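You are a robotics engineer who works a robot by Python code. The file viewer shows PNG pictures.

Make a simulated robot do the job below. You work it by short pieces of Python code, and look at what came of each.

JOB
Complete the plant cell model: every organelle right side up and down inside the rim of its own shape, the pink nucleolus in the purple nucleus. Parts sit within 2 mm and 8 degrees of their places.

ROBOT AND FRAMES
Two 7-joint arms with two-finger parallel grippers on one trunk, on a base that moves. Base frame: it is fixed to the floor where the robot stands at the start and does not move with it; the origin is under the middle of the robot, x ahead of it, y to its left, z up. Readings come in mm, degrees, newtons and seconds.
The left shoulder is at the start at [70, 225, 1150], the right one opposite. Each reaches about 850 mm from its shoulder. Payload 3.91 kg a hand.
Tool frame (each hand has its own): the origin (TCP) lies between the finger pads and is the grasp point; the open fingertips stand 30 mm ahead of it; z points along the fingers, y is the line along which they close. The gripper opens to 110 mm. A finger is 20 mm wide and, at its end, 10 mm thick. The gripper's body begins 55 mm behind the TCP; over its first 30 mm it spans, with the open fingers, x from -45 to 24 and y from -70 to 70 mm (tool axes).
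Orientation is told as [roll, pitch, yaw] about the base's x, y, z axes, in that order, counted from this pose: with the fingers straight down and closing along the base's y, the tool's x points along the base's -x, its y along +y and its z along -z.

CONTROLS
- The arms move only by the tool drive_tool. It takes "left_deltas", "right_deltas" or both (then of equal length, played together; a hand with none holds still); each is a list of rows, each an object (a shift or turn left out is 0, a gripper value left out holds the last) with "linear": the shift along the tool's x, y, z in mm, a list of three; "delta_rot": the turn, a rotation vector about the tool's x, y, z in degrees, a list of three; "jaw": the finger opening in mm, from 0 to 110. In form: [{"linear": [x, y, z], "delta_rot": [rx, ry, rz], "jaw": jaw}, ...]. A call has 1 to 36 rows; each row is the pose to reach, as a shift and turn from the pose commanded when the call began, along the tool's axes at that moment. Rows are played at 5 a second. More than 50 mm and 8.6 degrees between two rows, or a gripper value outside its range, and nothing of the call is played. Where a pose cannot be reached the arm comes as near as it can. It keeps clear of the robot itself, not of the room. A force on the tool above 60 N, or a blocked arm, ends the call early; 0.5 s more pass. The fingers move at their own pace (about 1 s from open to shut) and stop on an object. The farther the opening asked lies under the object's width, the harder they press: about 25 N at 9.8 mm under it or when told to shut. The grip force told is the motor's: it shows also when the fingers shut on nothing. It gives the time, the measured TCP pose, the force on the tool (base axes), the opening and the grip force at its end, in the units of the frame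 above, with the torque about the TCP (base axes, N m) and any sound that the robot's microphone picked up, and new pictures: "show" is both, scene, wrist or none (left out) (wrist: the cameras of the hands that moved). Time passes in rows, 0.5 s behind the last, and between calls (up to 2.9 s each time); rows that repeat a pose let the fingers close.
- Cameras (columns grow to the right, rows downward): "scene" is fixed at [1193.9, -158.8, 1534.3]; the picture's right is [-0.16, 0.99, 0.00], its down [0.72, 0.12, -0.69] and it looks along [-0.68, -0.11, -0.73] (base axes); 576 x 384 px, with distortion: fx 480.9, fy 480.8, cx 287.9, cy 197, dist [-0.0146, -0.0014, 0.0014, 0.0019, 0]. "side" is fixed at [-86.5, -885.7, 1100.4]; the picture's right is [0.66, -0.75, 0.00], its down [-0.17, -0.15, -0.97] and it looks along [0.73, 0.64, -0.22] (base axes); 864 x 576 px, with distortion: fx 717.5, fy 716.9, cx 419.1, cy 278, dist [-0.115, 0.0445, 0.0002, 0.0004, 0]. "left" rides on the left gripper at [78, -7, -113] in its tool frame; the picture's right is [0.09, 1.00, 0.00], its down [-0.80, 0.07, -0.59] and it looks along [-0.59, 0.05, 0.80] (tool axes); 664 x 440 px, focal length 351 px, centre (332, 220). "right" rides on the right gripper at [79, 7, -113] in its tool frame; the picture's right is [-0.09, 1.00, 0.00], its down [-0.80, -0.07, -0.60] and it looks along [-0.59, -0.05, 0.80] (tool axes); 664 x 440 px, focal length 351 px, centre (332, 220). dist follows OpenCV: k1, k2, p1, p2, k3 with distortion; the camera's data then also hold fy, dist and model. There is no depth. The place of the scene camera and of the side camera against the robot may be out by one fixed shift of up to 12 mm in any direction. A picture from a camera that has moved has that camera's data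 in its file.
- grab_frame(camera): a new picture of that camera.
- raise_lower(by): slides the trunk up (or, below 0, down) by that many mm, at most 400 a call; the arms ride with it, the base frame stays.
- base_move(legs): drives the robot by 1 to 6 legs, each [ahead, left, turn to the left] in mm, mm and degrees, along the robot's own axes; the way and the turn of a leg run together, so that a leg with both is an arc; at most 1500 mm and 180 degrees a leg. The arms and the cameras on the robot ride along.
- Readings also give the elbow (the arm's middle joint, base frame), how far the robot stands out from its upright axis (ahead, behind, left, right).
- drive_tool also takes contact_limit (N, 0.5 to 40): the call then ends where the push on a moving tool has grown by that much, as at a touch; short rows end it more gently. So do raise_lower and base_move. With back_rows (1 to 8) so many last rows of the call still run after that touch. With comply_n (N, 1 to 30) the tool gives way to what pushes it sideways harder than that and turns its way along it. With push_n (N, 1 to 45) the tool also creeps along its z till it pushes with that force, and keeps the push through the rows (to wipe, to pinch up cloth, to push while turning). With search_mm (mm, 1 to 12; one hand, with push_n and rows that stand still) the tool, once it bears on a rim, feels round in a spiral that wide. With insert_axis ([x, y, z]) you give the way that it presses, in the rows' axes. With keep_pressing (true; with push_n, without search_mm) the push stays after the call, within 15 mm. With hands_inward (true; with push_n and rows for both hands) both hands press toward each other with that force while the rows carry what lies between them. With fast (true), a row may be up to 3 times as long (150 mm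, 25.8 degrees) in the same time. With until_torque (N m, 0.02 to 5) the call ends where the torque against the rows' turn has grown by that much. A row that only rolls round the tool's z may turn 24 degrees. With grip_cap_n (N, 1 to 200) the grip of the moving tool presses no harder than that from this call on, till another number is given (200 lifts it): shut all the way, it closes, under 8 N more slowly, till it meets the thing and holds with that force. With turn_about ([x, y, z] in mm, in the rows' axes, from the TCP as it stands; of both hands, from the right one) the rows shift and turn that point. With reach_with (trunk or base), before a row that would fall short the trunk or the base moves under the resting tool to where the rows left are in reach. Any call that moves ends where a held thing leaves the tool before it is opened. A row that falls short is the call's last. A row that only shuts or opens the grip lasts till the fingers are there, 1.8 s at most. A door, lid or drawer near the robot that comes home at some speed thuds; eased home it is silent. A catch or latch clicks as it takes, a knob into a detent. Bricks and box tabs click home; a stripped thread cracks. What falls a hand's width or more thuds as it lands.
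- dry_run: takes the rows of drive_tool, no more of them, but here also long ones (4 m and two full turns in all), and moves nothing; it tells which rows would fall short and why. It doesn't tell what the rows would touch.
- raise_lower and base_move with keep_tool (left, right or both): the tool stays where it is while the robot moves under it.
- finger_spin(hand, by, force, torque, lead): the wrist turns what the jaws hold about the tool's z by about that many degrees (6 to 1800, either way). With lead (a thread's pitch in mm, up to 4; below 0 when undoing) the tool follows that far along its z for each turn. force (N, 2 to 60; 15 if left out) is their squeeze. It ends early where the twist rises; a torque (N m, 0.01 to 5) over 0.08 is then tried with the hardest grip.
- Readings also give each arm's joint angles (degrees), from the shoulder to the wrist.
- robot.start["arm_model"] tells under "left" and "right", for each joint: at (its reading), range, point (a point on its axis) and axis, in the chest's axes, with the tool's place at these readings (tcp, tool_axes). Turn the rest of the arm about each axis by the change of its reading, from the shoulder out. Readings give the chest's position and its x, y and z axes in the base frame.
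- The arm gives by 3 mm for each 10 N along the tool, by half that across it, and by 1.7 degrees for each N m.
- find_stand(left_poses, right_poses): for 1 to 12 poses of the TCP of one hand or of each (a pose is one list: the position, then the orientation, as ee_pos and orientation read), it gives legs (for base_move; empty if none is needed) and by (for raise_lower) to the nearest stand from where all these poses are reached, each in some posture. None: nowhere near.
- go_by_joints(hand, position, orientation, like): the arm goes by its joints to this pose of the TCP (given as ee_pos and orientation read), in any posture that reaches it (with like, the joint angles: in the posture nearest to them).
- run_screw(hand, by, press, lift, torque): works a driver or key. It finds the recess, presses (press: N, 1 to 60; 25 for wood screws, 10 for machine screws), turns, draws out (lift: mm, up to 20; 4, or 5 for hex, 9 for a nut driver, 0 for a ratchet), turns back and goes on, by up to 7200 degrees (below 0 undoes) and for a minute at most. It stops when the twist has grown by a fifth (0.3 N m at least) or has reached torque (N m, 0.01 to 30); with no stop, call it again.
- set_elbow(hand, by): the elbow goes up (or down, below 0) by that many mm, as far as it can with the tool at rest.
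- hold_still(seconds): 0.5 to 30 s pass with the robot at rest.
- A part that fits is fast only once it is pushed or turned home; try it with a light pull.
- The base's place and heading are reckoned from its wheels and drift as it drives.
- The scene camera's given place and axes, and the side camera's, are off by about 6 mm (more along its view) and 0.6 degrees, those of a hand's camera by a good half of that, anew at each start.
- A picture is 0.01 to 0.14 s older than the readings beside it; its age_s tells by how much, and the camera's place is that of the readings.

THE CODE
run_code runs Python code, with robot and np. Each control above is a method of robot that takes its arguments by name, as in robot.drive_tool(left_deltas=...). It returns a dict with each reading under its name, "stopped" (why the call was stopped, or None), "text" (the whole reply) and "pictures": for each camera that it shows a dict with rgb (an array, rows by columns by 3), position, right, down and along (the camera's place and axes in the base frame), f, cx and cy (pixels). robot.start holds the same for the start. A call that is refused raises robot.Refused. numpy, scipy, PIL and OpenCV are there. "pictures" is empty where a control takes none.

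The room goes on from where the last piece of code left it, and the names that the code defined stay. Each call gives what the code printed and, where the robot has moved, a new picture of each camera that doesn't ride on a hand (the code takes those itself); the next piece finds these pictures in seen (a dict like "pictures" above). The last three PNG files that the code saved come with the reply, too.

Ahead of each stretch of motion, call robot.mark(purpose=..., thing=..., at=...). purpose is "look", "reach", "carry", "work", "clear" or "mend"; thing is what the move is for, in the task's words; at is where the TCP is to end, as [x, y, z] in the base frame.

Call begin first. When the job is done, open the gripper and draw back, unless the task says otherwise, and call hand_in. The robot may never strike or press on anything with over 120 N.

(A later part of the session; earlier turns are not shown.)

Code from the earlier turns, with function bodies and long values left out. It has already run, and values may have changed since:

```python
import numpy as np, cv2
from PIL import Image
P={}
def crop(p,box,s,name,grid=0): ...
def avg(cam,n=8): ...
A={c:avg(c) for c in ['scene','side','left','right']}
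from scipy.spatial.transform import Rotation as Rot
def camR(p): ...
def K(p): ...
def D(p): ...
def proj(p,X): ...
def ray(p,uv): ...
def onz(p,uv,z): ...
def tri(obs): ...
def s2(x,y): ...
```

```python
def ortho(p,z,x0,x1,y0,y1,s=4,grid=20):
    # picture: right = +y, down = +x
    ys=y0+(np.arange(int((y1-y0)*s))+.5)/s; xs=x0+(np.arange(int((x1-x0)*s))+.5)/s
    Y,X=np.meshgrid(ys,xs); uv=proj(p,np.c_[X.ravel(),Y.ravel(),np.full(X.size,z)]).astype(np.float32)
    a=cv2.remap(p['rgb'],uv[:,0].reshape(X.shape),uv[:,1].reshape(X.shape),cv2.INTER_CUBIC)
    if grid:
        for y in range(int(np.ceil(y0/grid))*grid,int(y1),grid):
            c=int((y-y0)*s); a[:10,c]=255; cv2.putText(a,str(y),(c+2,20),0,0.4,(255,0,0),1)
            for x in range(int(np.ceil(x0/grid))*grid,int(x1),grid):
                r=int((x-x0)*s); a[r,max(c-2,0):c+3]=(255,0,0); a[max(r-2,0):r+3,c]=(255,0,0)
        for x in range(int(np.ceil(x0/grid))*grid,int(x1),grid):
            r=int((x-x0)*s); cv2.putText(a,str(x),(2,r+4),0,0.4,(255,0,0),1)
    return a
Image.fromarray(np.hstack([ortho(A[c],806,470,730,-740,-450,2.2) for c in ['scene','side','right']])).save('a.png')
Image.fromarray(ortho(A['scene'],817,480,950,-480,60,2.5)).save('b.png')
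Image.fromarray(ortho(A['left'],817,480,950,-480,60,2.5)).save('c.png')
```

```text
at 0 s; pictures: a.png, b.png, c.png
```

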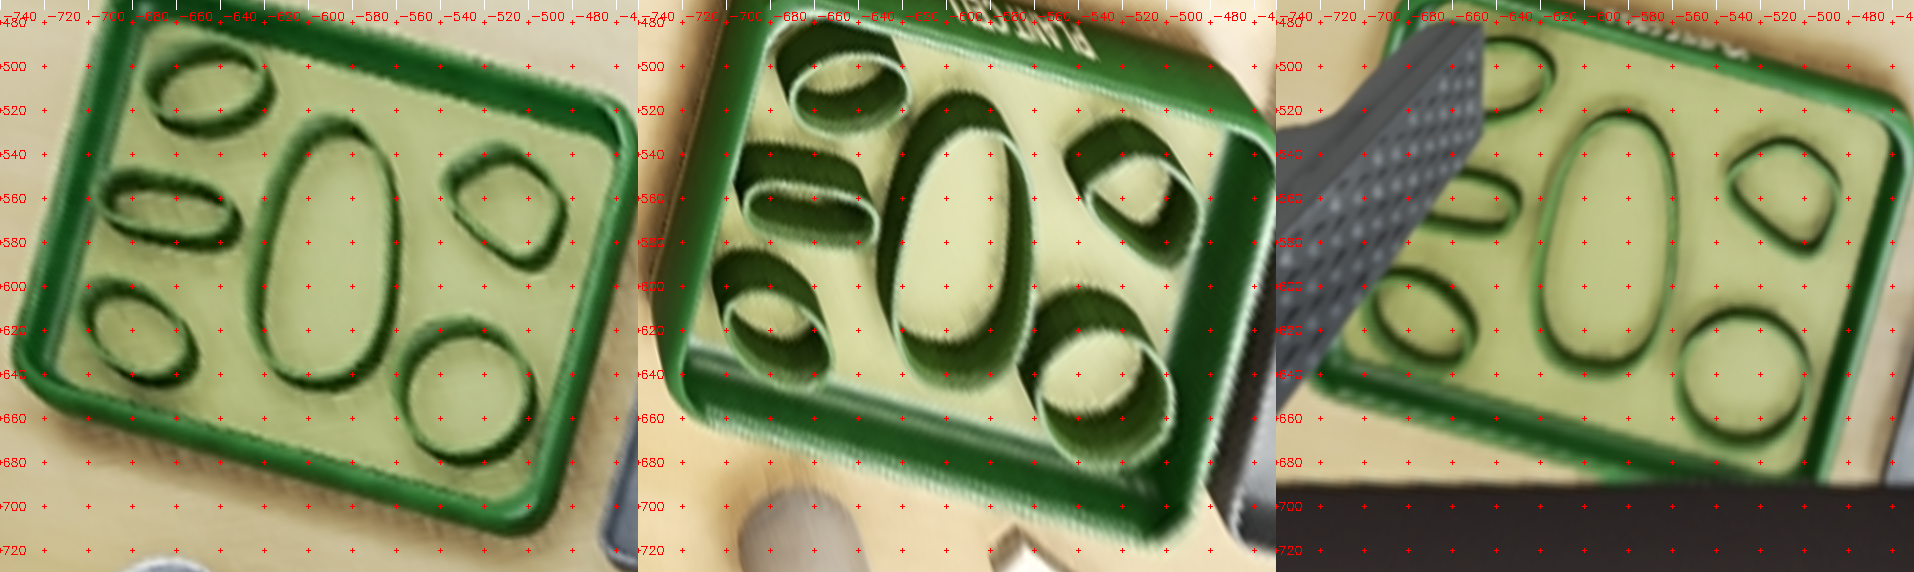

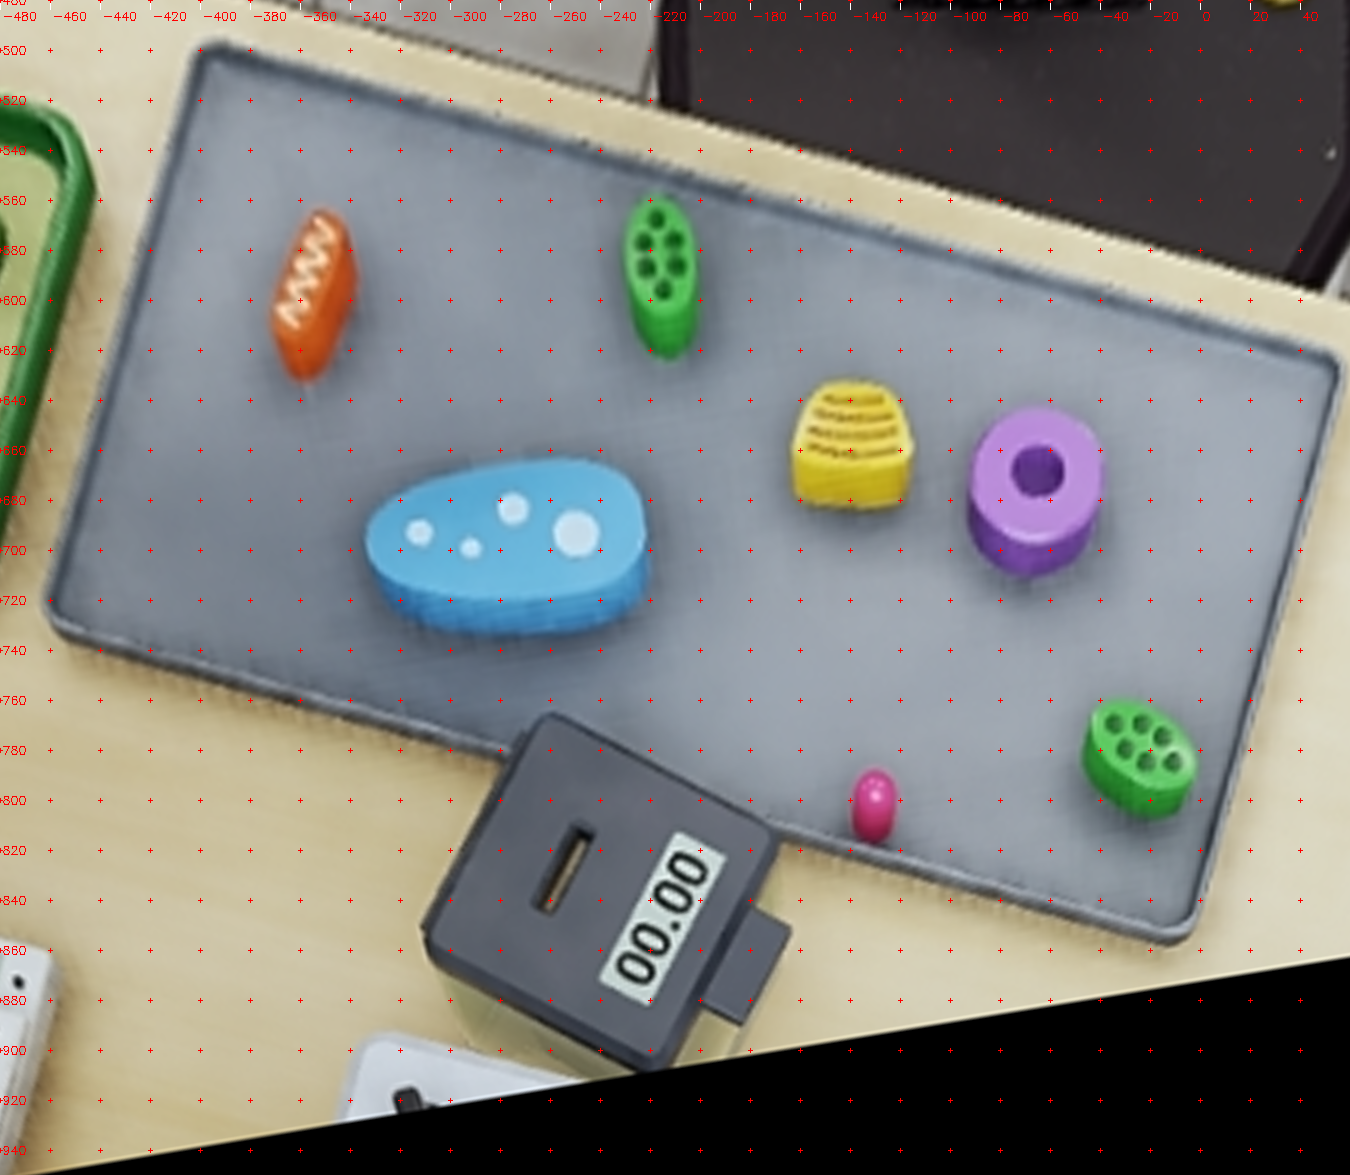

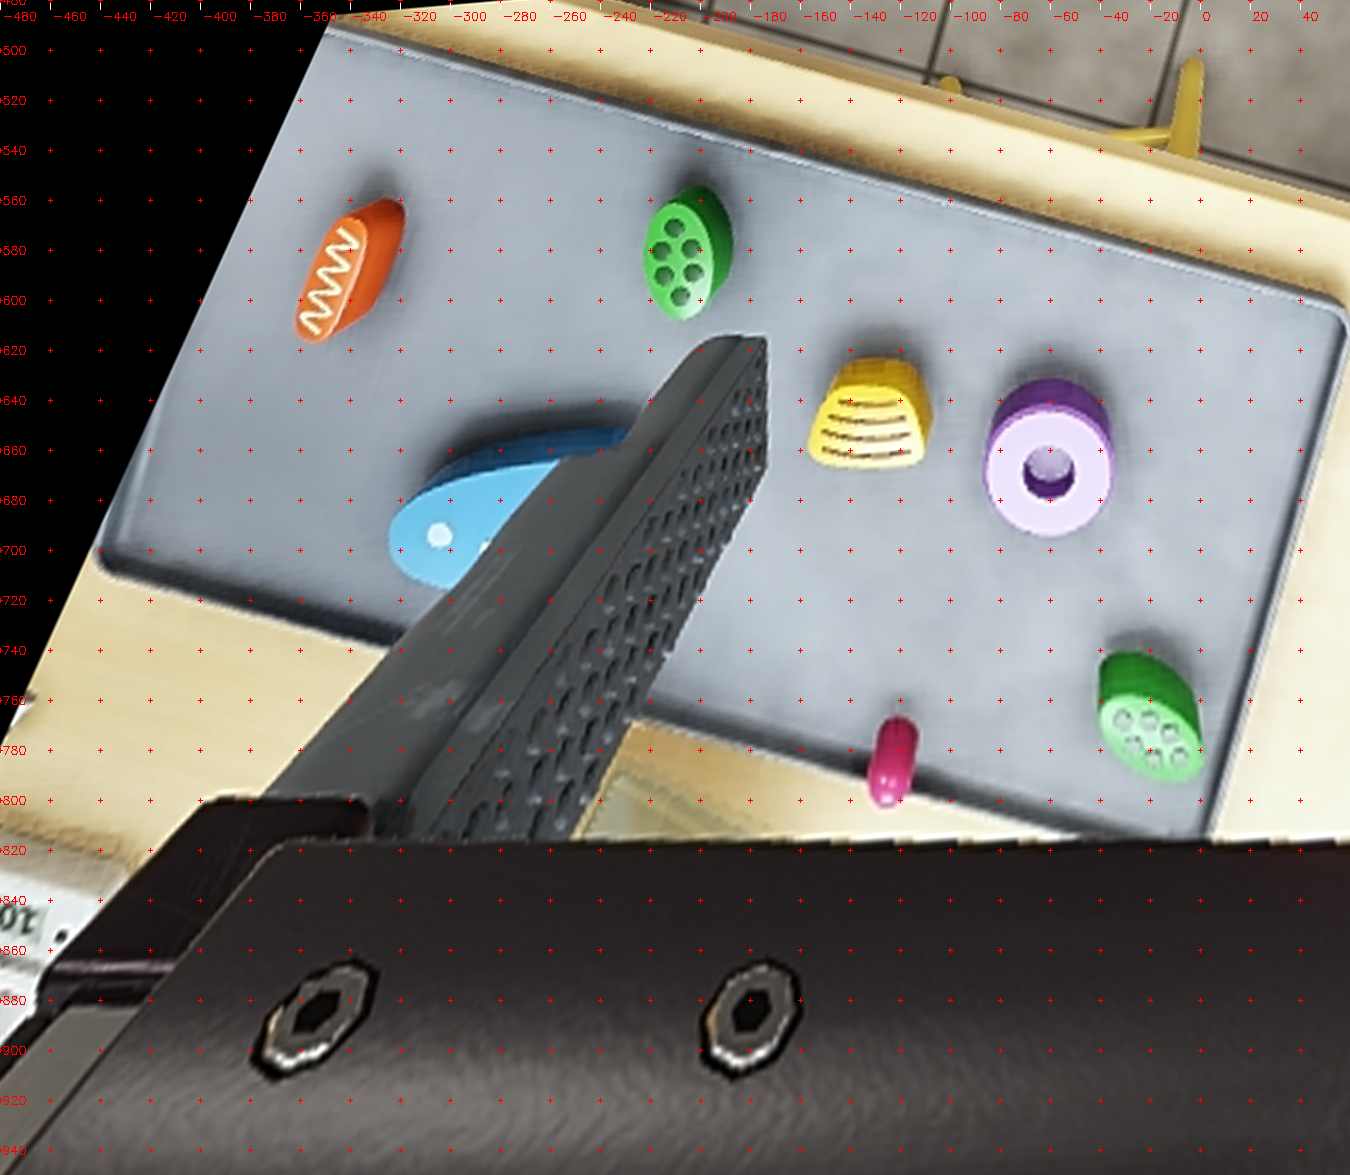

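```python
Z=838
Lp=[[591,-352,Z,0,0,-20],[565,-662,Z,0,0,-100],[584,-213,Z,0,0,5],[511,-643,Z,0,0,-75],[777,-22,Z,0,0,-122],[620,-676,Z,0,0,-128],[692,-275,Z,0,0,-87],[585,-592,Z,0,0,173],[650,-137,Z,0,0,-92],[562,-510,Z,0,0,-142],[793,-128,Z,0,0,-60],[646,-527,Z+60,0,0,-60]]
Rp=[[591,-352,Z,0,0,-20],[565,-662,Z,0,0,80],[584,-213,Z,0,0,5],[511,-643,Z,0,0,105],[777,-22,Z,0,0,58],[620,-676,Z,0,0,52],[692,-275,Z,0,0,93],[585,-592,Z,0,0,-7],[650,-137,Z,0,0,88],[562,-510,Z,0,0,38],[793,-128,Z,0,0,30],[646,-527,Z+60,0,0,30]]
print(robot.find_stand(left_poses=Lp)['text'])
print(robot.find_stand(right_poses=Rp)['text'])
print('stool feet',onz(A['left'],[(271,56),(369,57)],0),onz(A['right'],[(421,98),(517,83)],0))
print('cabinet foot',onz(A['right'],[(294,23)],0),onz(A['left'],[(567,130)],0))
print('handle',onz(A['right'],[(56,17),(134,32)],680))
print('table edge',onz(A['scene'],[(30,105),(300,193),(570,287)],795))
print('base',onz(A['scene'],[(315,190),(335,166),(366,157),(410,168),(440,190),(457,215),(457,235)],250))
print('stool seat',onz(A['side'],[(336,468),(484,470),(410,430),(410,500)],450))
print('moneybox',tri([(A['scene'],s2(960,676)),(A['side'],(493,253))]),tri([(A['scene'],s2(1160,805)),(A['side'],(469,244))]),tri([(A['scene'],s2(800,840)),(A['side'],(546,250))]))
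```

```text
legs: [[150.0, -375.0, 0.0], [0.0, 0.0, -30.0]]
by: 0.0
legs: [[225.0, 0.0, 0.0]]
by: 0.0
stool feet [[ 687.24133184 -215.94253911    0.        ]
 [ 663.62705785   91.9416345     0.        ]] [[ 691.88808772 -215.51091939    0.        ]
 [ 671.20450706   90.13045997    0.        ]]
cabinet foot [[ 438.3008467  -600.62356886    0.        ]] [[841.55359482 830.53751606   0.        ]]
handle [[ 326.66227948 -818.03836934  680.        ]
 [ 351.07443093 -729.57370095  680.        ]]
table edge [[ 289.33550157 -988.53984632  795.        ]
 [ 490.37332606 -248.22519272  795.        ]
 [ 643.15403856  265.05176937  795.        ]]
base [[ -52.60962763 -261.32582659  250.        ]
 [-195.13037584 -200.42209444  250.        ]
 [-267.57194351  -83.65437428  250.        ]
 [-231.28106972   88.59895978  250.        ]
 [-128.31643147  197.59202932  250.        ]
 [ -11.84125513  250.64146879  250.        ]
 [  81.26125684  243.71076519  250.        ]]
stool seat [[ 734.60904984   42.47393891  450.        ]
 [ 912.96751212 -172.2509218   450.        ]
 [ 953.10929868   50.59388193  450.        ]
 [ 740.77798044 -139.97275128  450.        ]]
moneybox (array([ 810.96109956, -251.08245158,  889.94620012]), [array([-0.4,  0.2]), array([-0.5, -0.1])]) (array([ 852.9686532 , -170.29604664,  889.40397744]), [array([-1.4,  0.8]), array([-1.4, -0.4])]) (array([ 887.87068752, -297.18012758,  889.72292456]), [array([-1.9,  0.7]), array([-1.8, -0.2])])
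at 0 s; pictures: scene, side
```

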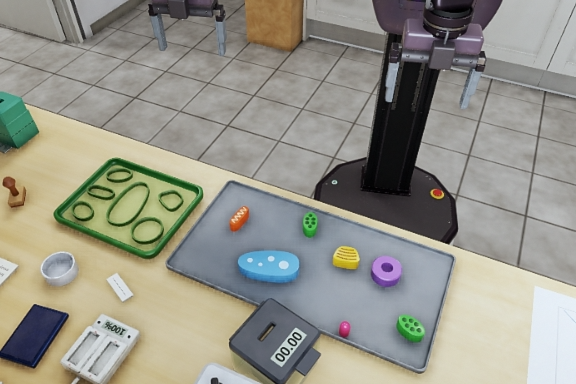

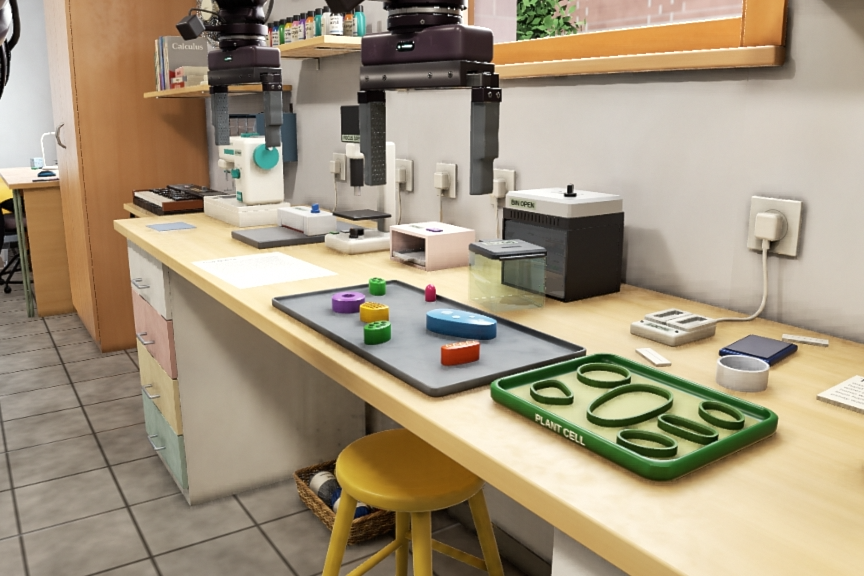

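```python
AM=robot.start['arm_model']
R0=np.diag([-1.,1,-1])
def Rof(o): return Rot.from_euler('xyz',o,degrees=True).as_matrix()@R0
def rod(a,t):
    a=a/np.linalg.norm(a);Kx=np.array([[0,-a[2],a[1]],[a[2],0,-a[0]],[-a[1],a[0],0]]);return np.eye(3)+np.sin(t)*Kx+(1-np.cos(t))*Kx@Kx
def fk(h,q):
    m=AM[h];R=np.eye(3);t=np.zeros(3);ax=[];pt=[]
    for i in range(7):
        a=np.array(m['axis'][i]);p=np.array(m['point'][i]);ax.append(R@a);pt.append(R@p+t)
        Ri=rod(a,np.radians(q[i]-m['at'][i]));t=t+R@(p-Ri@p);R=R@Ri
    X=R@np.array(m['tcp'])+t
    J=np.array([np.r_[np.cross(a,X-p)/300,a] for a,p in zip(ax,pt)]).T
    return X,R@np.array(m['tool_axes']).T,J,pt
def ik(h,X,R,q0,n=60):
    rg=np.array(AM[h]['range']);q=np.array(q0,float);mid=rg.mean(1);hw=(rg[:,1]-rg[:,0])/2
    for k in range(n):
        x,r,J,_=fk(h,q);e=np.r_[(X-x)/300,Rot.from_matrix(R@r.T).as_rotvec()]
        Jp=J.T@np.linalg.inv(J@J.T+1e-3*np.eye(6))
        s=(q-mid)/hw;g=-0.15*s**7*(k<n-10)
        dq=Jp@e+(np.eye(7)-Jp@J)@g; dq*=min(1,0.3/max(np.abs(dq).max(),1e-9))
        q=np.clip(q+np.degrees(dq),rg[:,0],rg[:,1])
    return q,np.linalg.norm(e)*300,np.min(np.minimum(q-rg[:,0],rg[:,1]-q))
def test(h,poses,bx,by,hd,dz,v=False):
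    Rb=Rot.from_euler('z',hd,degrees=True).as_matrix();c=np.array([bx,by,1150+dz])+Rb@np.array([4.3,-2.6,0]);q=AM[h]['at'];out=[]
    for p in poses:
        q,e,mg=ik(h,Rb.T@(np.array(p[:3])-c),Rb.T@Rof(p[3:]),q);out.append((e,mg))
        if v: print(p,np.round(q),round(e,1),round(mg),np.round(Rb@fk(h,q)[3][3]+c))
    o=np.array(out);return round(o[:,0].max(),1),round(o[:,1].min())
print(test('left',Lp,150,-400,-15,0,True))
print(test('right',Rp,240,-40,-15,0,True))
print(test('right',Rp,240,0,0,0,True))
```

```text
[591, -352, 838, 0, 0, -20] [ 100.   42. -112.  114.  -73.    1.  156.] 0.0 11 [ 550.  -82. 1186.]
[565, -662, 838, 0, 0, -100] [  97.  -20. -114.   58.  -71.   20.   84.] 0.0 3 [ 510. -387. 1178.]
[584, -213, 838, 0, 0, 5] [ 100.   71. -111.  123.  -78.   -4.  161.] 0.0 6 [ 460.   37. 1162.]
[511, -643, 838, 0, 0, -75] [  99.  -15. -110.   74.  -70.   15.  121.] 0.0 8 [ 523. -368. 1188.]
[777, -22, 838, 0, 0, -122] [  98.   61. -116.   61.  -76.   12.  -17.] 0.0 8 [ 497.    2. 1165.]
[620, -676, 838, 0, 0, -128] [  96.  -23. -126.   37.  -69.   33.   47.] 59.0 0 [ 502. -398. 1167.]
[692, -275, 838, 0, 0, -87] [ 102.   48. -116.   97.  -72.    6.   66.] 0.0 12 [ 534.  -51. 1187.]
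[585, -592, 838, 0, 0, 173] [ 101.   -5. -115.   76.  -68.   17.    0.] 0.0 16 [ 547. -321. 1198.]
[650, -137, 838, 0, 0, -92] [ 101.   75. -113.  106.  -78.   -0.   44.] 0.0 6 [ 442.   50. 1161.]
[562, -510, 838, 0, 0, -142] [ 103.   10. -115.   98.  -66.   10.   51.] 0.0 18 [ 567. -244. 1212.]
[793, -128, 838, 0, 0, -60] [  99.   51. -116.   65.  -74.   13.   60.] 0.0 10 [ 528.  -38. 1171.]
[646, -527, 898, 0, 0, -60] [ 109.    6. -116.   81.  -69.   23.  119.] 0.0 15 [ 556. -261. 1242.]
(np.float64(59.0), 0)
[591, -352, 838, 0, 0, -20] [-60. 139.  42. 116. -56.   9. 164.] 0.0 6 [ 406. -509. 1257.]
[565, -662, 838, 0, 0, 80] [-50. 129.   8.  81. -44.  30.  20.] 0.0 16 [ 342. -540. 1259.]
[584, -213, 838, 0, 0, 5] [-66. 147.  59. 119. -61.   6. 161.] 77.4 0 [ 445. -482. 1249.]
[511, -643, 838, 0, 0, 105] [-36. 117.   4.  93. -53.  20. -11.] 0.0 30 [ 275. -558. 1251.]
[777, -22, 838, 0, 0, 58] [-66. 147.  66.  86. -61.  15. 111.] 401.1 0 [ 445. -481. 1251.]
[620, -676, 838, 0, 0, 52] [-61. 137.  12.  67. -40.  39.  51.] 0.0 5 [ 396. -522. 1242.]
[692, -275, 838, 0, 0, 93] [-66. 147.  55.  96. -60.  15.  53.] 101.4 0 [ 445. -483. 1248.]
[585, -592, 838, 0, 0, -7] [-50. 128.  16.  91. -49.  23. 114.] 0.0 16 [ 343. -540. 1260.]
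[650, -137, 838, 0, 0, 88] [-66. 147.  64. 106. -62.   9.  80.] 199.5 0 [ 445. -481. 1250.]
[562, -510, 838, 0, 0, 38] [-45. 127.  17. 108. -51.  15.  80.] 0.0 20 [ 328. -540. 1270.]
[793, -128, 838, 0, 0, 30] [-66. 147.  61.  81. -60.  18. 125.] 322.5 0 [ 445. -481. 1250.]
[646, -527, 898, 0, 0, 30] [-50. 137.  27.  90. -57.  28.  85.] 0.0 10 [ 377. -514. 1283.]
(np.float64(401.1), 0)
[591, -352, 838, 0, 0, -20] [-33. 112.  12. 124. -62.   3. 154.] 0.0 18 [ 388. -502. 1238.]
[565, -662, 838, 0, 0, 80] [-18. 114. -28.  79. -46.  31.   9.] 0.0 33 [ 362. -503. 1253.]
[584, -213, 838, 0, 0, 5] [-54. 134.  36. 132. -55.   2. 160.] 0.0 12 [ 497. -430. 1267.]
[511, -643, 838, 0, 0, 105] [ -2. 119. -49.  92. -38.  28. -12.] 0.0 28 [ 329. -494. 1284.]
[777, -22, 838, 0, 0, 58] [-66. 147.  59.  86. -61.  18. 107.] 224.9 0 [ 552. -374. 1249.]
[620, -676, 838, 0, 0, 52] [-44. 114.  -2.  64. -50.  36.  35.] 0.0 22 [ 410. -499. 1225.]
[692, -275, 838, 0, 0, 93] [-54. 138.  30. 109. -50.  14.  55.] 0.0 9 [ 506. -418. 1272.]
[585, -592, 838, 0, 0, -7] [-43.  84.  39.  83. -84.  -4.  86.] 9.2 0 [ 309. -525. 1127.]
[650, -137, 838, 0, 0, 88] [-66. 147.  52. 116. -59.   8.  82.] 12.0 0 [ 552. -375. 1247.]
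[562, -510, 838, 0, 0, 38] [-60.  78.  56. 104. -84.  -7.  56.] 23.0 0 [ 277. -522. 1119.]
[793, -128, 838, 0, 0, 30] [-66. 147.  52.  84. -59.  20. 123.] 133.4 0 [ 552. -375. 1247.]
[646, -527, 898, 0, 0, 30] [-21. 119.  -5.  95. -59.  25.  76.] 0.0 25 [ 380. -488. 1279.]
(np.float64(224.9), 0)
at 0 s; pictures: none, as the robot has not moved
```

```python
un=np.array([.968,-.25]);vn=np.array([.25,.968])
for u in (230,255):
  for v in (-380,-420,-460):
    b=u*un+v*vn
    print(u,v,np.round(b),[(hd,)+tuple(float(x) for x in test('left',Lp+[[620,-676,900,0,0,-128],[511,-643,900,0,0,-75]],b[0],b[1],hd,0)) for hd in (-10,-15,-20,-25,-30)])
```

```text
230 -380 [ 128. -425.] [(-10, 1294.3, 0.0), (-15, 6.3, 0.0), (-20, 0.0, 3.0), (-25, 0.0, 3.0), (-30, 0.0, 4.0)]
230 -420 [ 118. -464.] [(-10, 4.8, 0.0), (-15, 0.0, 4.0), (-20, 0.0, 2.0), (-25, 0.0, 4.0), (-30, 0.0, 4.0)]
230 -460 [ 108. -503.] [(-10, 90.4, 0.0), (-15, 26.0, 0.0), (-20, 0.0, 3.0), (-25, 0.0, 4.0), (-30, 0.0, 3.0)]
255 -380 [ 152. -432.] [(-10, 56.1, 0.0), (-15, 0.0, 4.0), (-20, 0.0, 2.0), (-25, 0.0, 4.0), (-30, 0.0, 3.0)]
255 -420 [ 142. -470.] [(-10, 0.0, 5.0), (-15, 0.0, 3.0), (-20, 0.0, 3.0), (-25, 0.0, 5.0), (-30, 0.0, 3.0)]
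255 -460 [ 132. -509.] [(-10, 0.0, 3.0), (-15, 0.0, 3.0), (-20, 0.0, 3.0), (-25, 0.0, 4.0), (-30, 0.0, 2.0)]
at 0 s; pictures: none, as the robot has not moved
```

```python
for dz in (0,-60): print(test('left',Lp+[[620,-676,900,0,0,-128],[511,-643,900,0,0,-75],[777,-22,920,0,0,-122]],140,-460,-20,dz,True))
```

```text
[591, -352, 838, 0, 0, -20] [ 102.   62. -114.  121.  -76.   -2.  148.] 0.0 8 [ 517.  -86. 1175.]
[565, -662, 838, 0, 0, -100] [ 101.   -0. -115.   81.  -67.   15.   92.] 0.0 17 [ 554. -391. 1201.]
[584, -213, 838, 0, 0, 5] [ 87.  90. -97. 122. -82.  -5. 147.] 0.0 2 [ 403.    3. 1146.]
[511, -643, 838, 0, 0, -75] [ 102.    3. -112.   94.  -68.   10.  126.] 0.0 16 [ 559. -378. 1205.]
[777, -22, 838, 0, 0, -122] [  97.   68. -115.   50.  -77.   14.  -29.] 0.0 7 [ 497.  -61. 1156.]
[620, -676, 838, 0, 0, -128] [  99.   -4. -116.   66.  -69.   19.   53.] 0.0 15 [ 548. -408. 1188.]
[692, -275, 838, 0, 0, -87] [ 102.   66. -115.   99.  -76.    3.   56.] 0.0 8 [ 504.  -70. 1172.]
[585, -592, 838, 0, 0, 173] [ 103.   13. -116.   93.  -67.   11.    3.] 0.0 17 [ 573. -324. 1207.]
[650, -137, 838, 0, 0, -92] [ 90.  90. -99. 103. -81.  -2.  31.] 0.0 3 [ 405.    2. 1146.]
[562, -510, 838, 0, 0, -142] [ 104.   29. -116.  111.  -68.    5.   49.] 0.0 16 [ 577. -244. 1207.]
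[793, -128, 838, 0, 0, -60] [  98.   63. -115.   61.  -76.   12.   49.] 0.0 8 [ 516.  -83. 1164.]
[646, -527, 898, 0, 0, -60] [ 112.   25. -118.   95.  -70.   18.  119.] 0.0 14 [ 568. -260. 1245.]
[620, -676, 900, 0, 0, -128] [ 109.   -4. -118.   70.  -69.   28.   56.] 0.0 15 [ 538. -404. 1239.]
[511, -643, 900, 0, 0, -75] [ 112.    3. -112.   98.  -67.   20.  130.] 0.0 17 [ 545. -370. 1259.]
[777, -22, 920, 0, 0, -122] [ 117.   67. -130.   51.  -84.   17.  -30.] 7.7 0 [ 492.  -62. 1199.]
(np.float64(7.7), 0)
[591, -352, 838, 0, 0, -20] [ 118.   61. -120.  124.  -78.    8.  150.] 0.0 6 [ 507.  -83. 1156.]
[565, -662, 838, 0, 0, -100] [ 111.    0. -115.   85.  -67.   24.   95.] 0.0 17 [ 542. -385. 1192.]
[584, -213, 838, 0, 0, 5] [ 95.  91. -91. 125. -84.   2. 149.] 63.9 0 [ 399.    5. 1090.]
[511, -643, 838, 0, 0, -75] [ 112.    3. -112.   98.  -67.   19.  129.] 0.0 17 [ 546. -371. 1197.]
[777, -22, 838, 0, 0, -122] [ 111.   68. -123.   51.  -84.   15.  -30.] 0.0 0 [ 492.  -60. 1125.]
[620, -676, 838, 0, 0, -128] [ 109.   -4. -118.   70.  -69.   27.   56.] 0.0 15 [ 539. -404. 1177.]
[692, -275, 838, 0, 0, -87] [ 118.   65. -123.  102.  -80.   10.   58.] 0.0 4 [ 497.  -69. 1146.]
[585, -592, 838, 0, 0, 173] [ 113.   13. -117.   97.  -67.   20.    5.] 0.0 17 [ 560. -319. 1198.]
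[650, -137, 838, 0, 0, -92] [ 98.  91. -95. 104. -84.   1.  32.] 64.8 0 [ 401.    4. 1090.]
[562, -510, 838, 0, 0, -142] [ 115.   29. -117.  115.  -68.   14.   52.] 0.0 16 [ 561. -238. 1198.]
[793, -128, 838, 0, 0, -60] [ 111.   62. -124.   63.  -82.   15.   49.] 0.0 2 [ 511.  -82. 1136.]
[646, -527, 898, 0, 0, -60] [ 121.   23. -120.   96.  -71.   27.  119.] 0.0 13 [ 549. -259. 1229.]
[620, -676, 900, 0, 0, -128] [ 118.   -4. -120.   71.  -68.   37.   57.] 0.0 16 [ 520. -401. 1222.]
[511, -643, 900, 0, 0, -75] [ 122.    4. -111.   99.  -67.   29.  130.] 0.0 17 [ 525. -360. 1245.]
[777, -22, 920, 0, 0, -122] [ 132.   60. -147.   51.  -84.   27.  -31.] 26.0 0 [ 491.  -76. 1182.]
(np.float64(64.8), 0)
at 0 s; pictures: none, as the robot has not moved
```

```python
LL=[]
for p in Lp[:-1]+[[646,-527,Z+10,0,0,-60]]:
    LL+= [[p[0],p[1],p[2]+70]+p[3:],p]
for (u,v,hd) in [(255,-380,-15),(255,-395,-15),(255,-370,-20),(255,-350,-25),(255,-410,-10),(265,-370,-15)]:
    b=u*un+v*vn
    print(u,v,hd,np.round(b),[(dz,)+tuple(float(x) for x in test('left',LL,b[0],b[1],hd,dz)) for dz in (0,30,60)])
```

```text
255 -380 -15 [ 152. -432.] [(0, 23.0, 0.0), (30, 4.8, 0.0), (60, 0.0, 2.0)]
255 -395 -15 [ 148. -446.] [(0, 29.1, 0.0), (30, 8.3, 0.0), (60, 0.0, 2.0)]
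255 -370 -20 [ 154. -422.] [(0, 75.1, 0.0), (30, 33.8, 0.0), (60, 0.0, 1.0)]
255 -350 -25 [ 159. -403.] [(0, 74.9, 0.0), (30, 33.9, 0.0), (60, 0.0, 1.0)]
255 -410 -10 [ 144. -461.] [(0, 0.0, 0.0), (30, 0.0, 2.0), (60, 0.0, 0.0)]
265 -370 -15 [ 164. -424.] [(0, 28.5, 0.0), (30, 8.2, 0.0), (60, 0.0, 2.0)]
at 0 s; pictures: none, as the robot has not moved
```

```python
print(test('left',LL,146,-460,-12,40,True))
```

```text
[591, -352, 908, 0, 0, -20] [ 109.   48. -116.  118.  -74.    5.  149.] 0.0 10 [ 506.  -90. 1249.]
[591, -352, 838, 0, 0, -20] [  92.   48. -111.  112.  -72.   -5.  145.] 0.0 12 [ 514.  -92. 1192.]
[565, -662, 908, 0, 0, -100] [ 105.  -11. -114.   75.  -68.   21.   89.] 0.0 12 [ 522. -388. 1259.]
[565, -662, 838, 0, 0, -100] [  93.  -12. -113.   68.  -69.   11.   83.] 0.0 11 [ 528. -392. 1196.]
[584, -213, 908, 0, 0, 5] [ 109.   76. -115.  121.  -82.    1.  151.] 0.0 2 [ 407.    8. 1211.]
[584, -213, 838, 0, 0, 5] [  87.   75. -105.  116.  -75.   -8.  147.] 0.0 9 [ 415.    4. 1180.]
[511, -643, 908, 0, 0, -75] [ 106.   -8. -110.   89.  -68.   17.  124.] 0.0 15 [ 528. -370. 1268.]
[511, -643, 838, 0, 0, -75] [  94.   -8. -111.   83.  -69.    6.  119.] 0.0 15 [ 536. -375. 1202.]
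[777, -22, 908, 0, 0, -122] [ 101.   54. -121.   46.  -78.   20.  -28.] 0.0 6 [ 494.  -66. 1215.]
[777, -22, 838, 0, 0, -122] [  87.   52. -112.   40.  -73.   17.  -29.] 0.0 11 [ 502.  -75. 1174.]
[620, -676, 908, 0, 0, -128] [ 102.  -17. -117.   56.  -71.   26.   49.] 0.0 6 [ 512. -413. 1241.]
[620, -676, 838, 0, 0, -128] [  90.  -18. -114.   48.  -72.   16.   43.] 0.0 5 [ 512. -420. 1181.]
[692, -275, 908, 0, 0, -87] [ 108.   51. -119.   96.  -74.   10.   58.] 0.0 10 [ 497.  -76. 1244.]
[692, -275, 838, 0, 0, -87] [  94.   51. -112.   91.  -71.    2.   55.] 0.0 13 [ 506.  -79. 1196.]
[585, -592, 908, 0, 0, 173] [ 107.    2. -115.   88.  -66.   18.    1.] 0.0 18 [ 543. -323. 1271.]
[585, -592, 838, 0, 0, 173] [  95.    1. -114.   82.  -67.    8.   -4.] 0.0 17 [ 552. -327. 1209.]
[650, -137, 908, 0, 0, -92] [ 109.   76. -116.  101.  -82.    3.   34.] 0.0 2 [ 406.    8. 1211.]
[650, -137, 838, 0, 0, -92] [  90.   75. -107.   97.  -74.   -2.   32.] 0.0 10 [ 415.    4. 1184.]
[562, -510, 908, 0, 0, -142] [ 109.   17. -115.  107.  -66.   12.   48.] 0.0 18 [ 548. -242. 1279.]
[562, -510, 838, 0, 0, -142] [  97.   17. -115.  101.  -66.    2.   44.] 0.0 18 [ 561. -247. 1216.]
[793, -128, 908, 0, 0, -60] [ 102.   48. -120.   57.  -77.   18.   50.] 0.0 7 [ 511.  -91. 1225.]
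[793, -128, 838, 0, 0, -60] [  90.   47. -112.   51.  -72.   14.   48.] 0.0 12 [ 517.  -97. 1181.]
[646, -527, 918, 0, 0, -60] [ 107.   12. -116.   86.  -69.   18.  116.] 0.0 15 [ 551. -268. 1270.]
[646, -527, 848, 0, 0, -60] [  96.   12. -114.   81.  -68.    9.  112.] 0.0 16 [ 561. -272. 1213.]
(np.float64(0.0), 2)
at 0 s; pictures: none, as the robot has not moved
```

```python
th=np.radians(-13);V=np.array([[np.sin(th),-(1-np.cos(th))],[1-np.cos(th),np.sin(th)]])/th
leg=np.linalg.solve(V,[146,-461]);print(leg)
robot.mark(purpose='reach',thing='organelles on the tray',at=[635,-612,1082])
r=robot.base_move(legs=[[float(leg[0]),float(leg[1]),-13]]);print(r['text'])
ST=r
VIEWS=[dict(A['left'],tag='start',pos=np.array(robot.start['left_ee_pos']),ori=np.array(robot.start['left_orientation']))]
def snap(tag,n=4,save='h.png'):
    p=avg('left',n);p['tag']=tag;p['pos']=np.array(ST['left_ee_pos']);p['ori']=np.array(ST['left_orientation']);p['w']=ST['left_width'];VIEWS.append(p)
    if save: Image.fromarray(p['rgb']).resize((1328,880),Image.BICUBIC).save(save)
    return p
p=snap('v1');print(robot.grab_frame(camera='left').keys())
```

```text
[ 197.67190878 -442.45742322]
time_s: 3.2
left_ee_pos: [637.4, -610.2, 1084.0]
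left_orientation: [0.0, 0.0, -12.9]
left_force: [-0.7, -0.6, 0.6]
left_wrist_torque: [-0.01, -0.01, 0.03]
left_width: 109.8
left_gripper_force: 0.0
left_joint angles: [129.6, -4.6, -113.8, 66.4, -83.8, 46.4, 155.0]
left_elbow: [485.9, -349.0, 1330.2]
right_ee_pos: [410.4, -1013.7, 1062.5]
right_orientation: [0.0, 0.1, -12.9]
right_force: [-0.5, -0.2, -0.5]
right_wrist_torque: [-0.01, -0.02, 0.0]
right_width: 110.0
right_gripper_force: 0.2
right_joint angles: [2.6, 126.1, -0.4, 101.9, -84.0, 35.6, 102.8]
right_elbow: [126.0, -933.5, 1327.6]
trunk travel left (down, up): [-645.0, 295.0]
robot x, y, heading: [149.3, -460.5, -13.0]
stands out: [561.0, 265.0, 283.0, 552.0]
chest position: [152.6, -461.8, 1149.1]
chest axes: [[0.9749, -0.2228, -0.003], [0.2228, 0.9749, 0.0013], [0.0027, -0.0019, 1.0]]
dict_keys(['stopped', 'text', 'taken', 'pictures'])
at 3 s; pictures: scene, side, h.png
```

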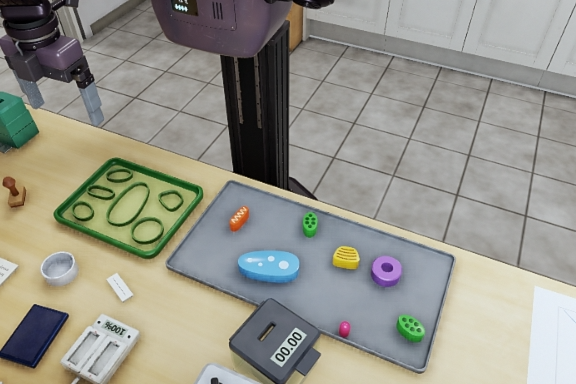

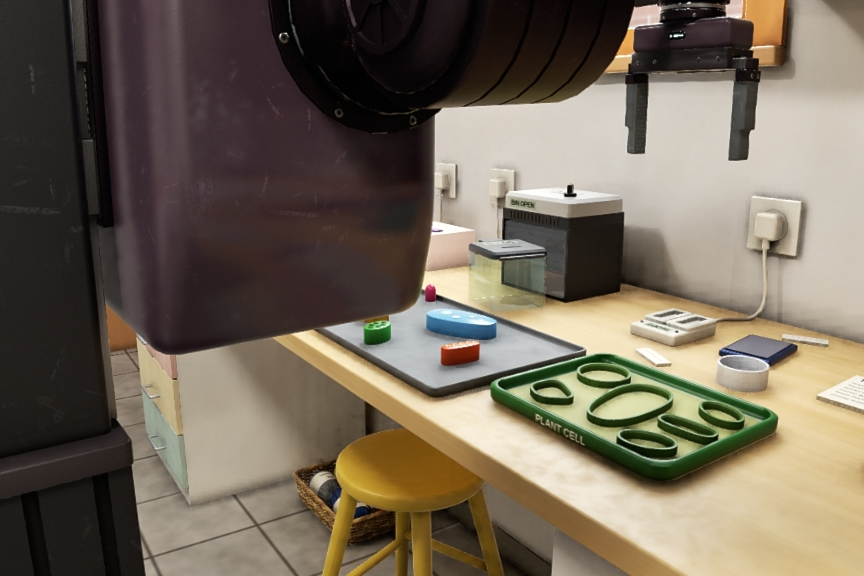

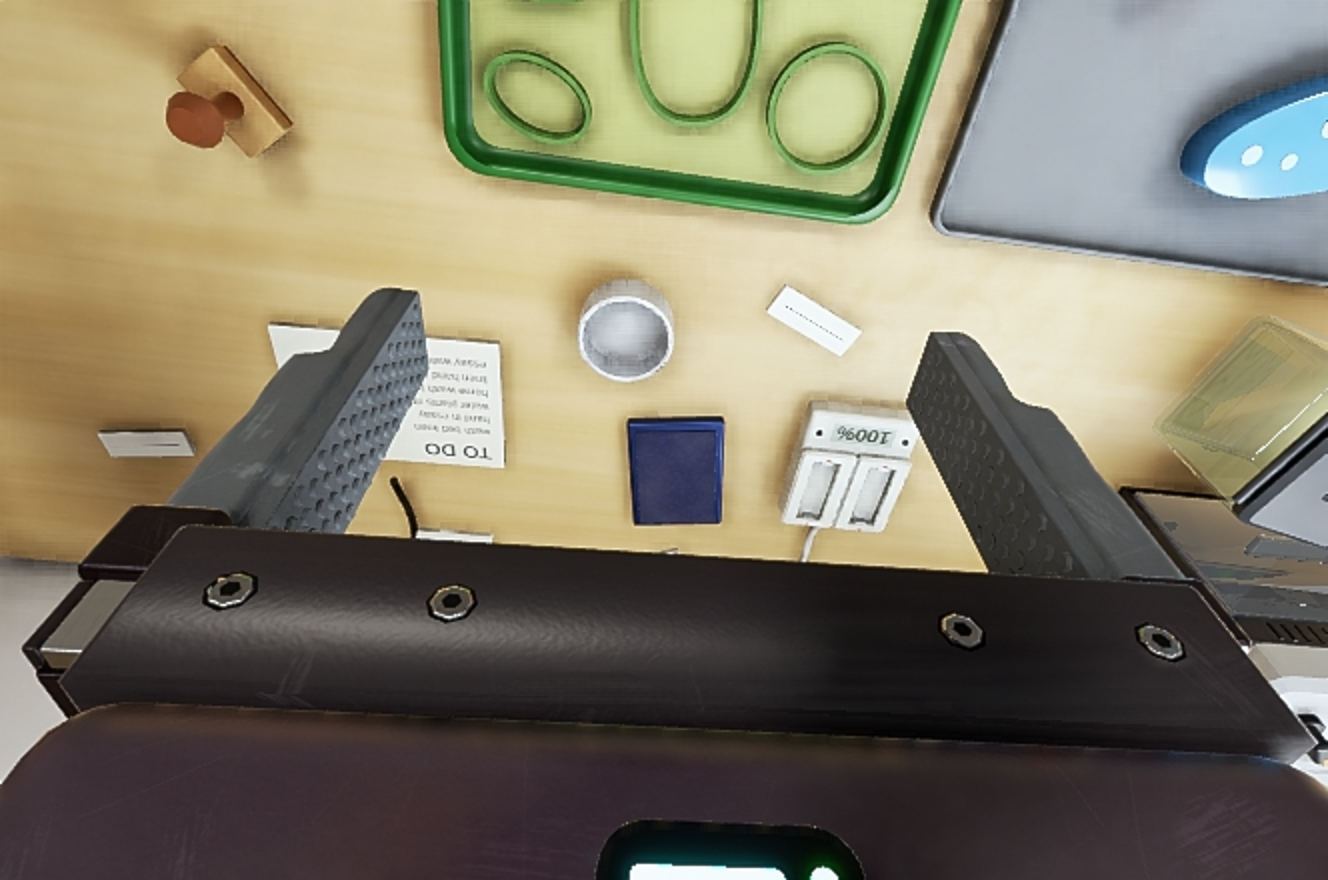

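```python
YAW=-12.9
def cur():
    o=np.array(ST['left_orientation'],float);y=o[2]+360*round((YAW-o[2])/360)
    return np.array(ST['left_ee_pos'],float),o,y
def rows_for(wps,jaw=None,rad=40,vp=44,vr=8.2,level=True,jaw_span=(0,1),acc=2.5):
    p0,o,y0=cur();Rc=Rof(o)
    W=[np.r_[p0,y0]]+[np.array(w,float) for w in wps]
    pts=[W[0]]
    for i in range(1,len(W)-1):
        a,b,c=W[i-1],W[i],W[i+1];la=np.linalg.norm((b-a)[:3]);lc=np.linalg.norm((c-b)[:3])
        s=b+(a-b)*min(rad/la,.5);e=b+(c-b)*min(rad/lc,.5)
        for t in np.linspace(0,1,20): pts.append((1-t)**2*s+2*t*(1-t)*b+t*t*e)
    pts.append(W[-1]);pts=np.array(pts);d=np.diff(pts,axis=0)
    L=np.r_[0,np.cumsum(np.maximum(np.linalg.norm(d[:,:3],axis=1)/vp,np.abs(d[:,3])/vr)+1e-9)]
    n=1
    while True:
        k=np.arange(n);v=np.minimum(1,np.minimum(k+.6,n-k-.5)/acc)
        if v.sum()>=L[-1]:break
        n+=1
    S=np.cumsum(v)/v.sum();rows=[];w0=ST['left_width']
    for s in S:
        q=np.array([np.interp(s*L[-1],L,pts[:,j]) for j in range(4)])
        f=(1-s) if level else 1
        R=Rof([o[0]*f,o[1]*f,q[3]])
        row={'linear':[float(x) for x in Rc.T@(q[:3]-p0)],'delta_rot':[float(x) for x in Rot.from_matrix(Rc.T@R).as_rotvec(degrees=True)]}
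        if jaw is not None and s>=jaw_span[0]: row['jaw']=float(jaw)
        rows.append(row)
    return rows
def brief(r):
    print('stopped',r['stopped'],*[f"{k[5:] if k.startswith('left_') else k}={r[k]}" for k in ['time_s','left_ee_pos','left_orientation','left_force','left_wrist_torque','left_width','left_gripper_force','left_joint angles','chest position']])
    for l in r['text'].split('\n'):
        if not l.startswith(('left_','right_','time_s','trunk','robot x','stands','chest')): print('  >',l)
def play(rows,yaw=None,**kw):
    global ST,YAW
    r=robot.drive_tool(left_deltas=rows,**kw);ST=r
    if yaw is not None: YAW=yaw
    brief(r);return r
def go(wps,kw={},**k):
    rows=rows_for(wps,**k);return play(rows,wps[-1][3],**kw)
rows=rows_for([[595,-520,975,-87]]);d=robot.dry_run(left_deltas=rows);print(len(rows),d)
```

```text
12 {'stopped': None, 'text': 'every row is in reach', 'every row is in reach': '', 'pictures': {}}
at 3 s; pictures: scene, side
```

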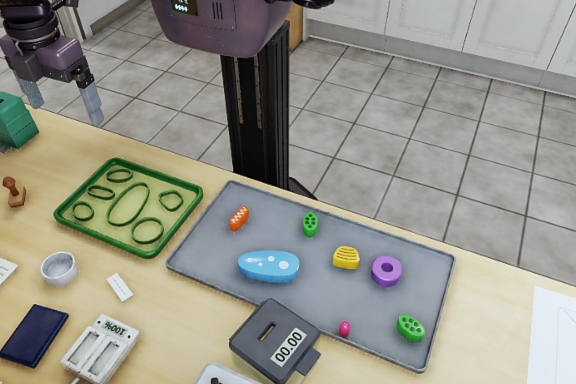

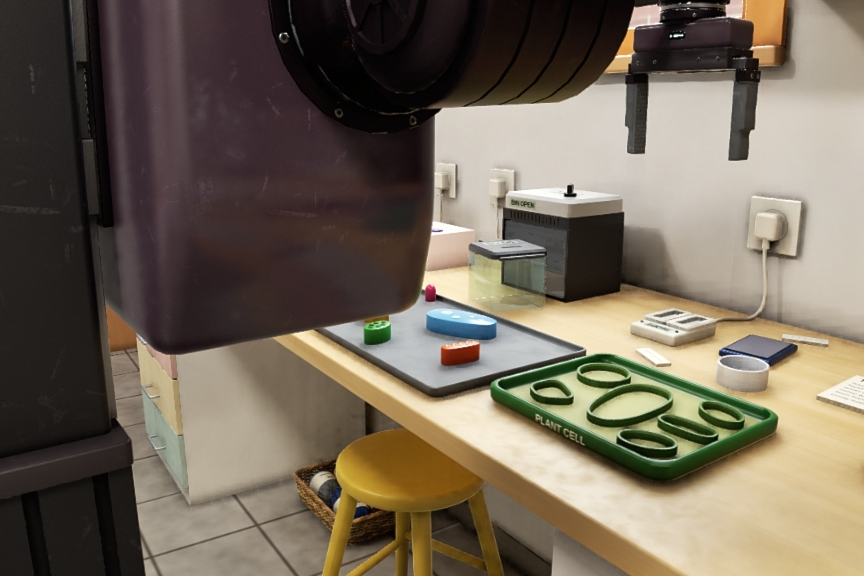

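```python
robot.mark(purpose='reach',thing='vacuole (blue organelle)',at=[692,-275,838])
go([[597,-522,975,-87]])
p=snap('v2')
```

```text
stopped None time_s=6.7 ee_pos=[596.2, -521.5, 974.4] orientation=[0.1, 0.2, -87.0] force=[0.0, 0.4, -0.3] wrist_torque=[0.01, -0.01, -0.01] width=109.8 gripper_force=0.0 joint angles=[130.9, 14.2, -122.0, 104.1, -60.8, 33.4, 103.3] chest position=[152.3, -462.8, 1149.1]
  > left joints allow a turn about the tool's z of: [290.0, -70.0]
at 7 s; pictures: scene, side, h.png
```

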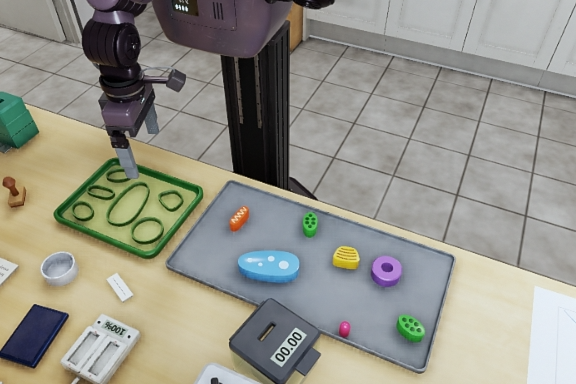

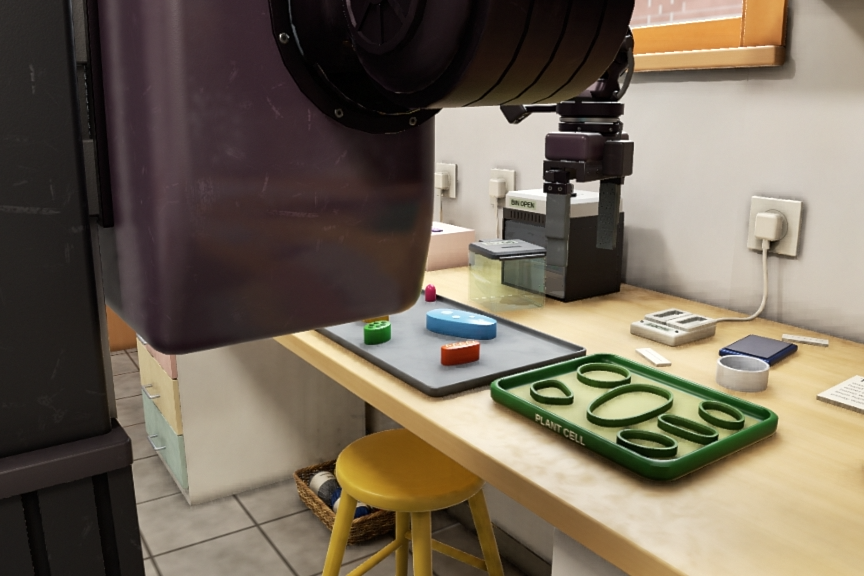

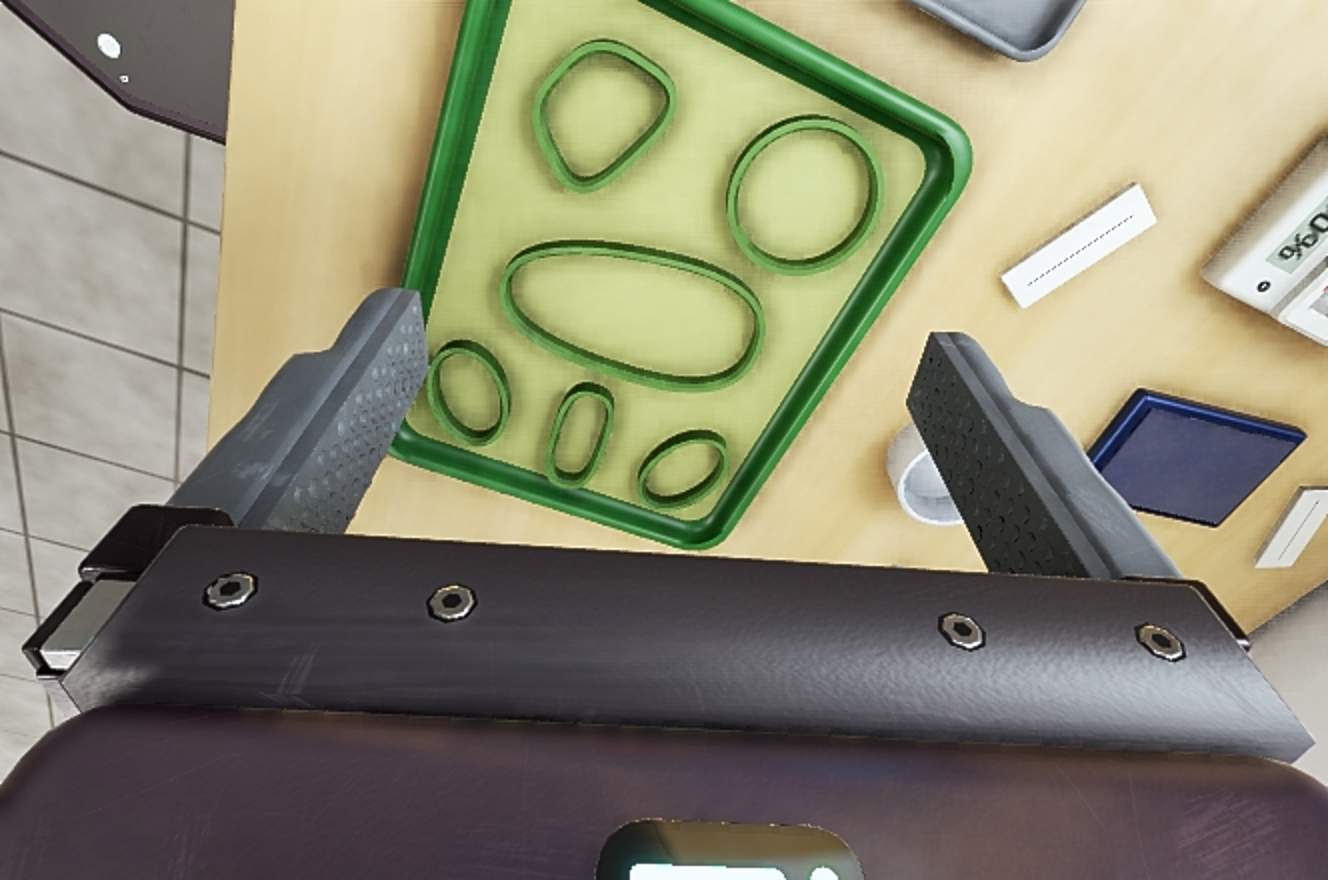

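```python
V1,V2=VIEWS[1],VIEWS[2]
SV=[dict(side=avg('side'),scene=avg('scene'),pos=V2['pos'],ori=V2['ori'],w=V2['w'])]
Image.fromarray(ortho(V2,806,470,700,-730,-460,5)).save('a.png')
Image.fromarray(ortho(V1,806,560,700,-730,-460,5)).save('b.png')
crop(V2,(170,120,520,300),5,'c.png',10)
for p in VIEWS:
    R=Rof(p['ori']);print(np.round(R.T@(p['position']-p['pos']),2),np.round(camR(p)@R,4).tolist())
```

```text
[  78.72   -8.36 -114.65] [[0.0843, 0.9964, 0.0007], [-0.8033, 0.0684, -0.5917], [-0.5896, 0.0493, 0.8062]]
[  79.26   -7.79 -113.  ] [[0.0873, 0.9962, 0.0007], [-0.801, 0.0706, -0.5945], [-0.5923, 0.0513, 0.8041]]
[  76.9    -7.31 -114.05] [[0.09, 0.9959, 0.0021], [-0.8027, 0.0738, -0.5919], [-0.5896, 0.0516, 0.806]]
at 7 s; pictures: a.png, b.png, c.png
```

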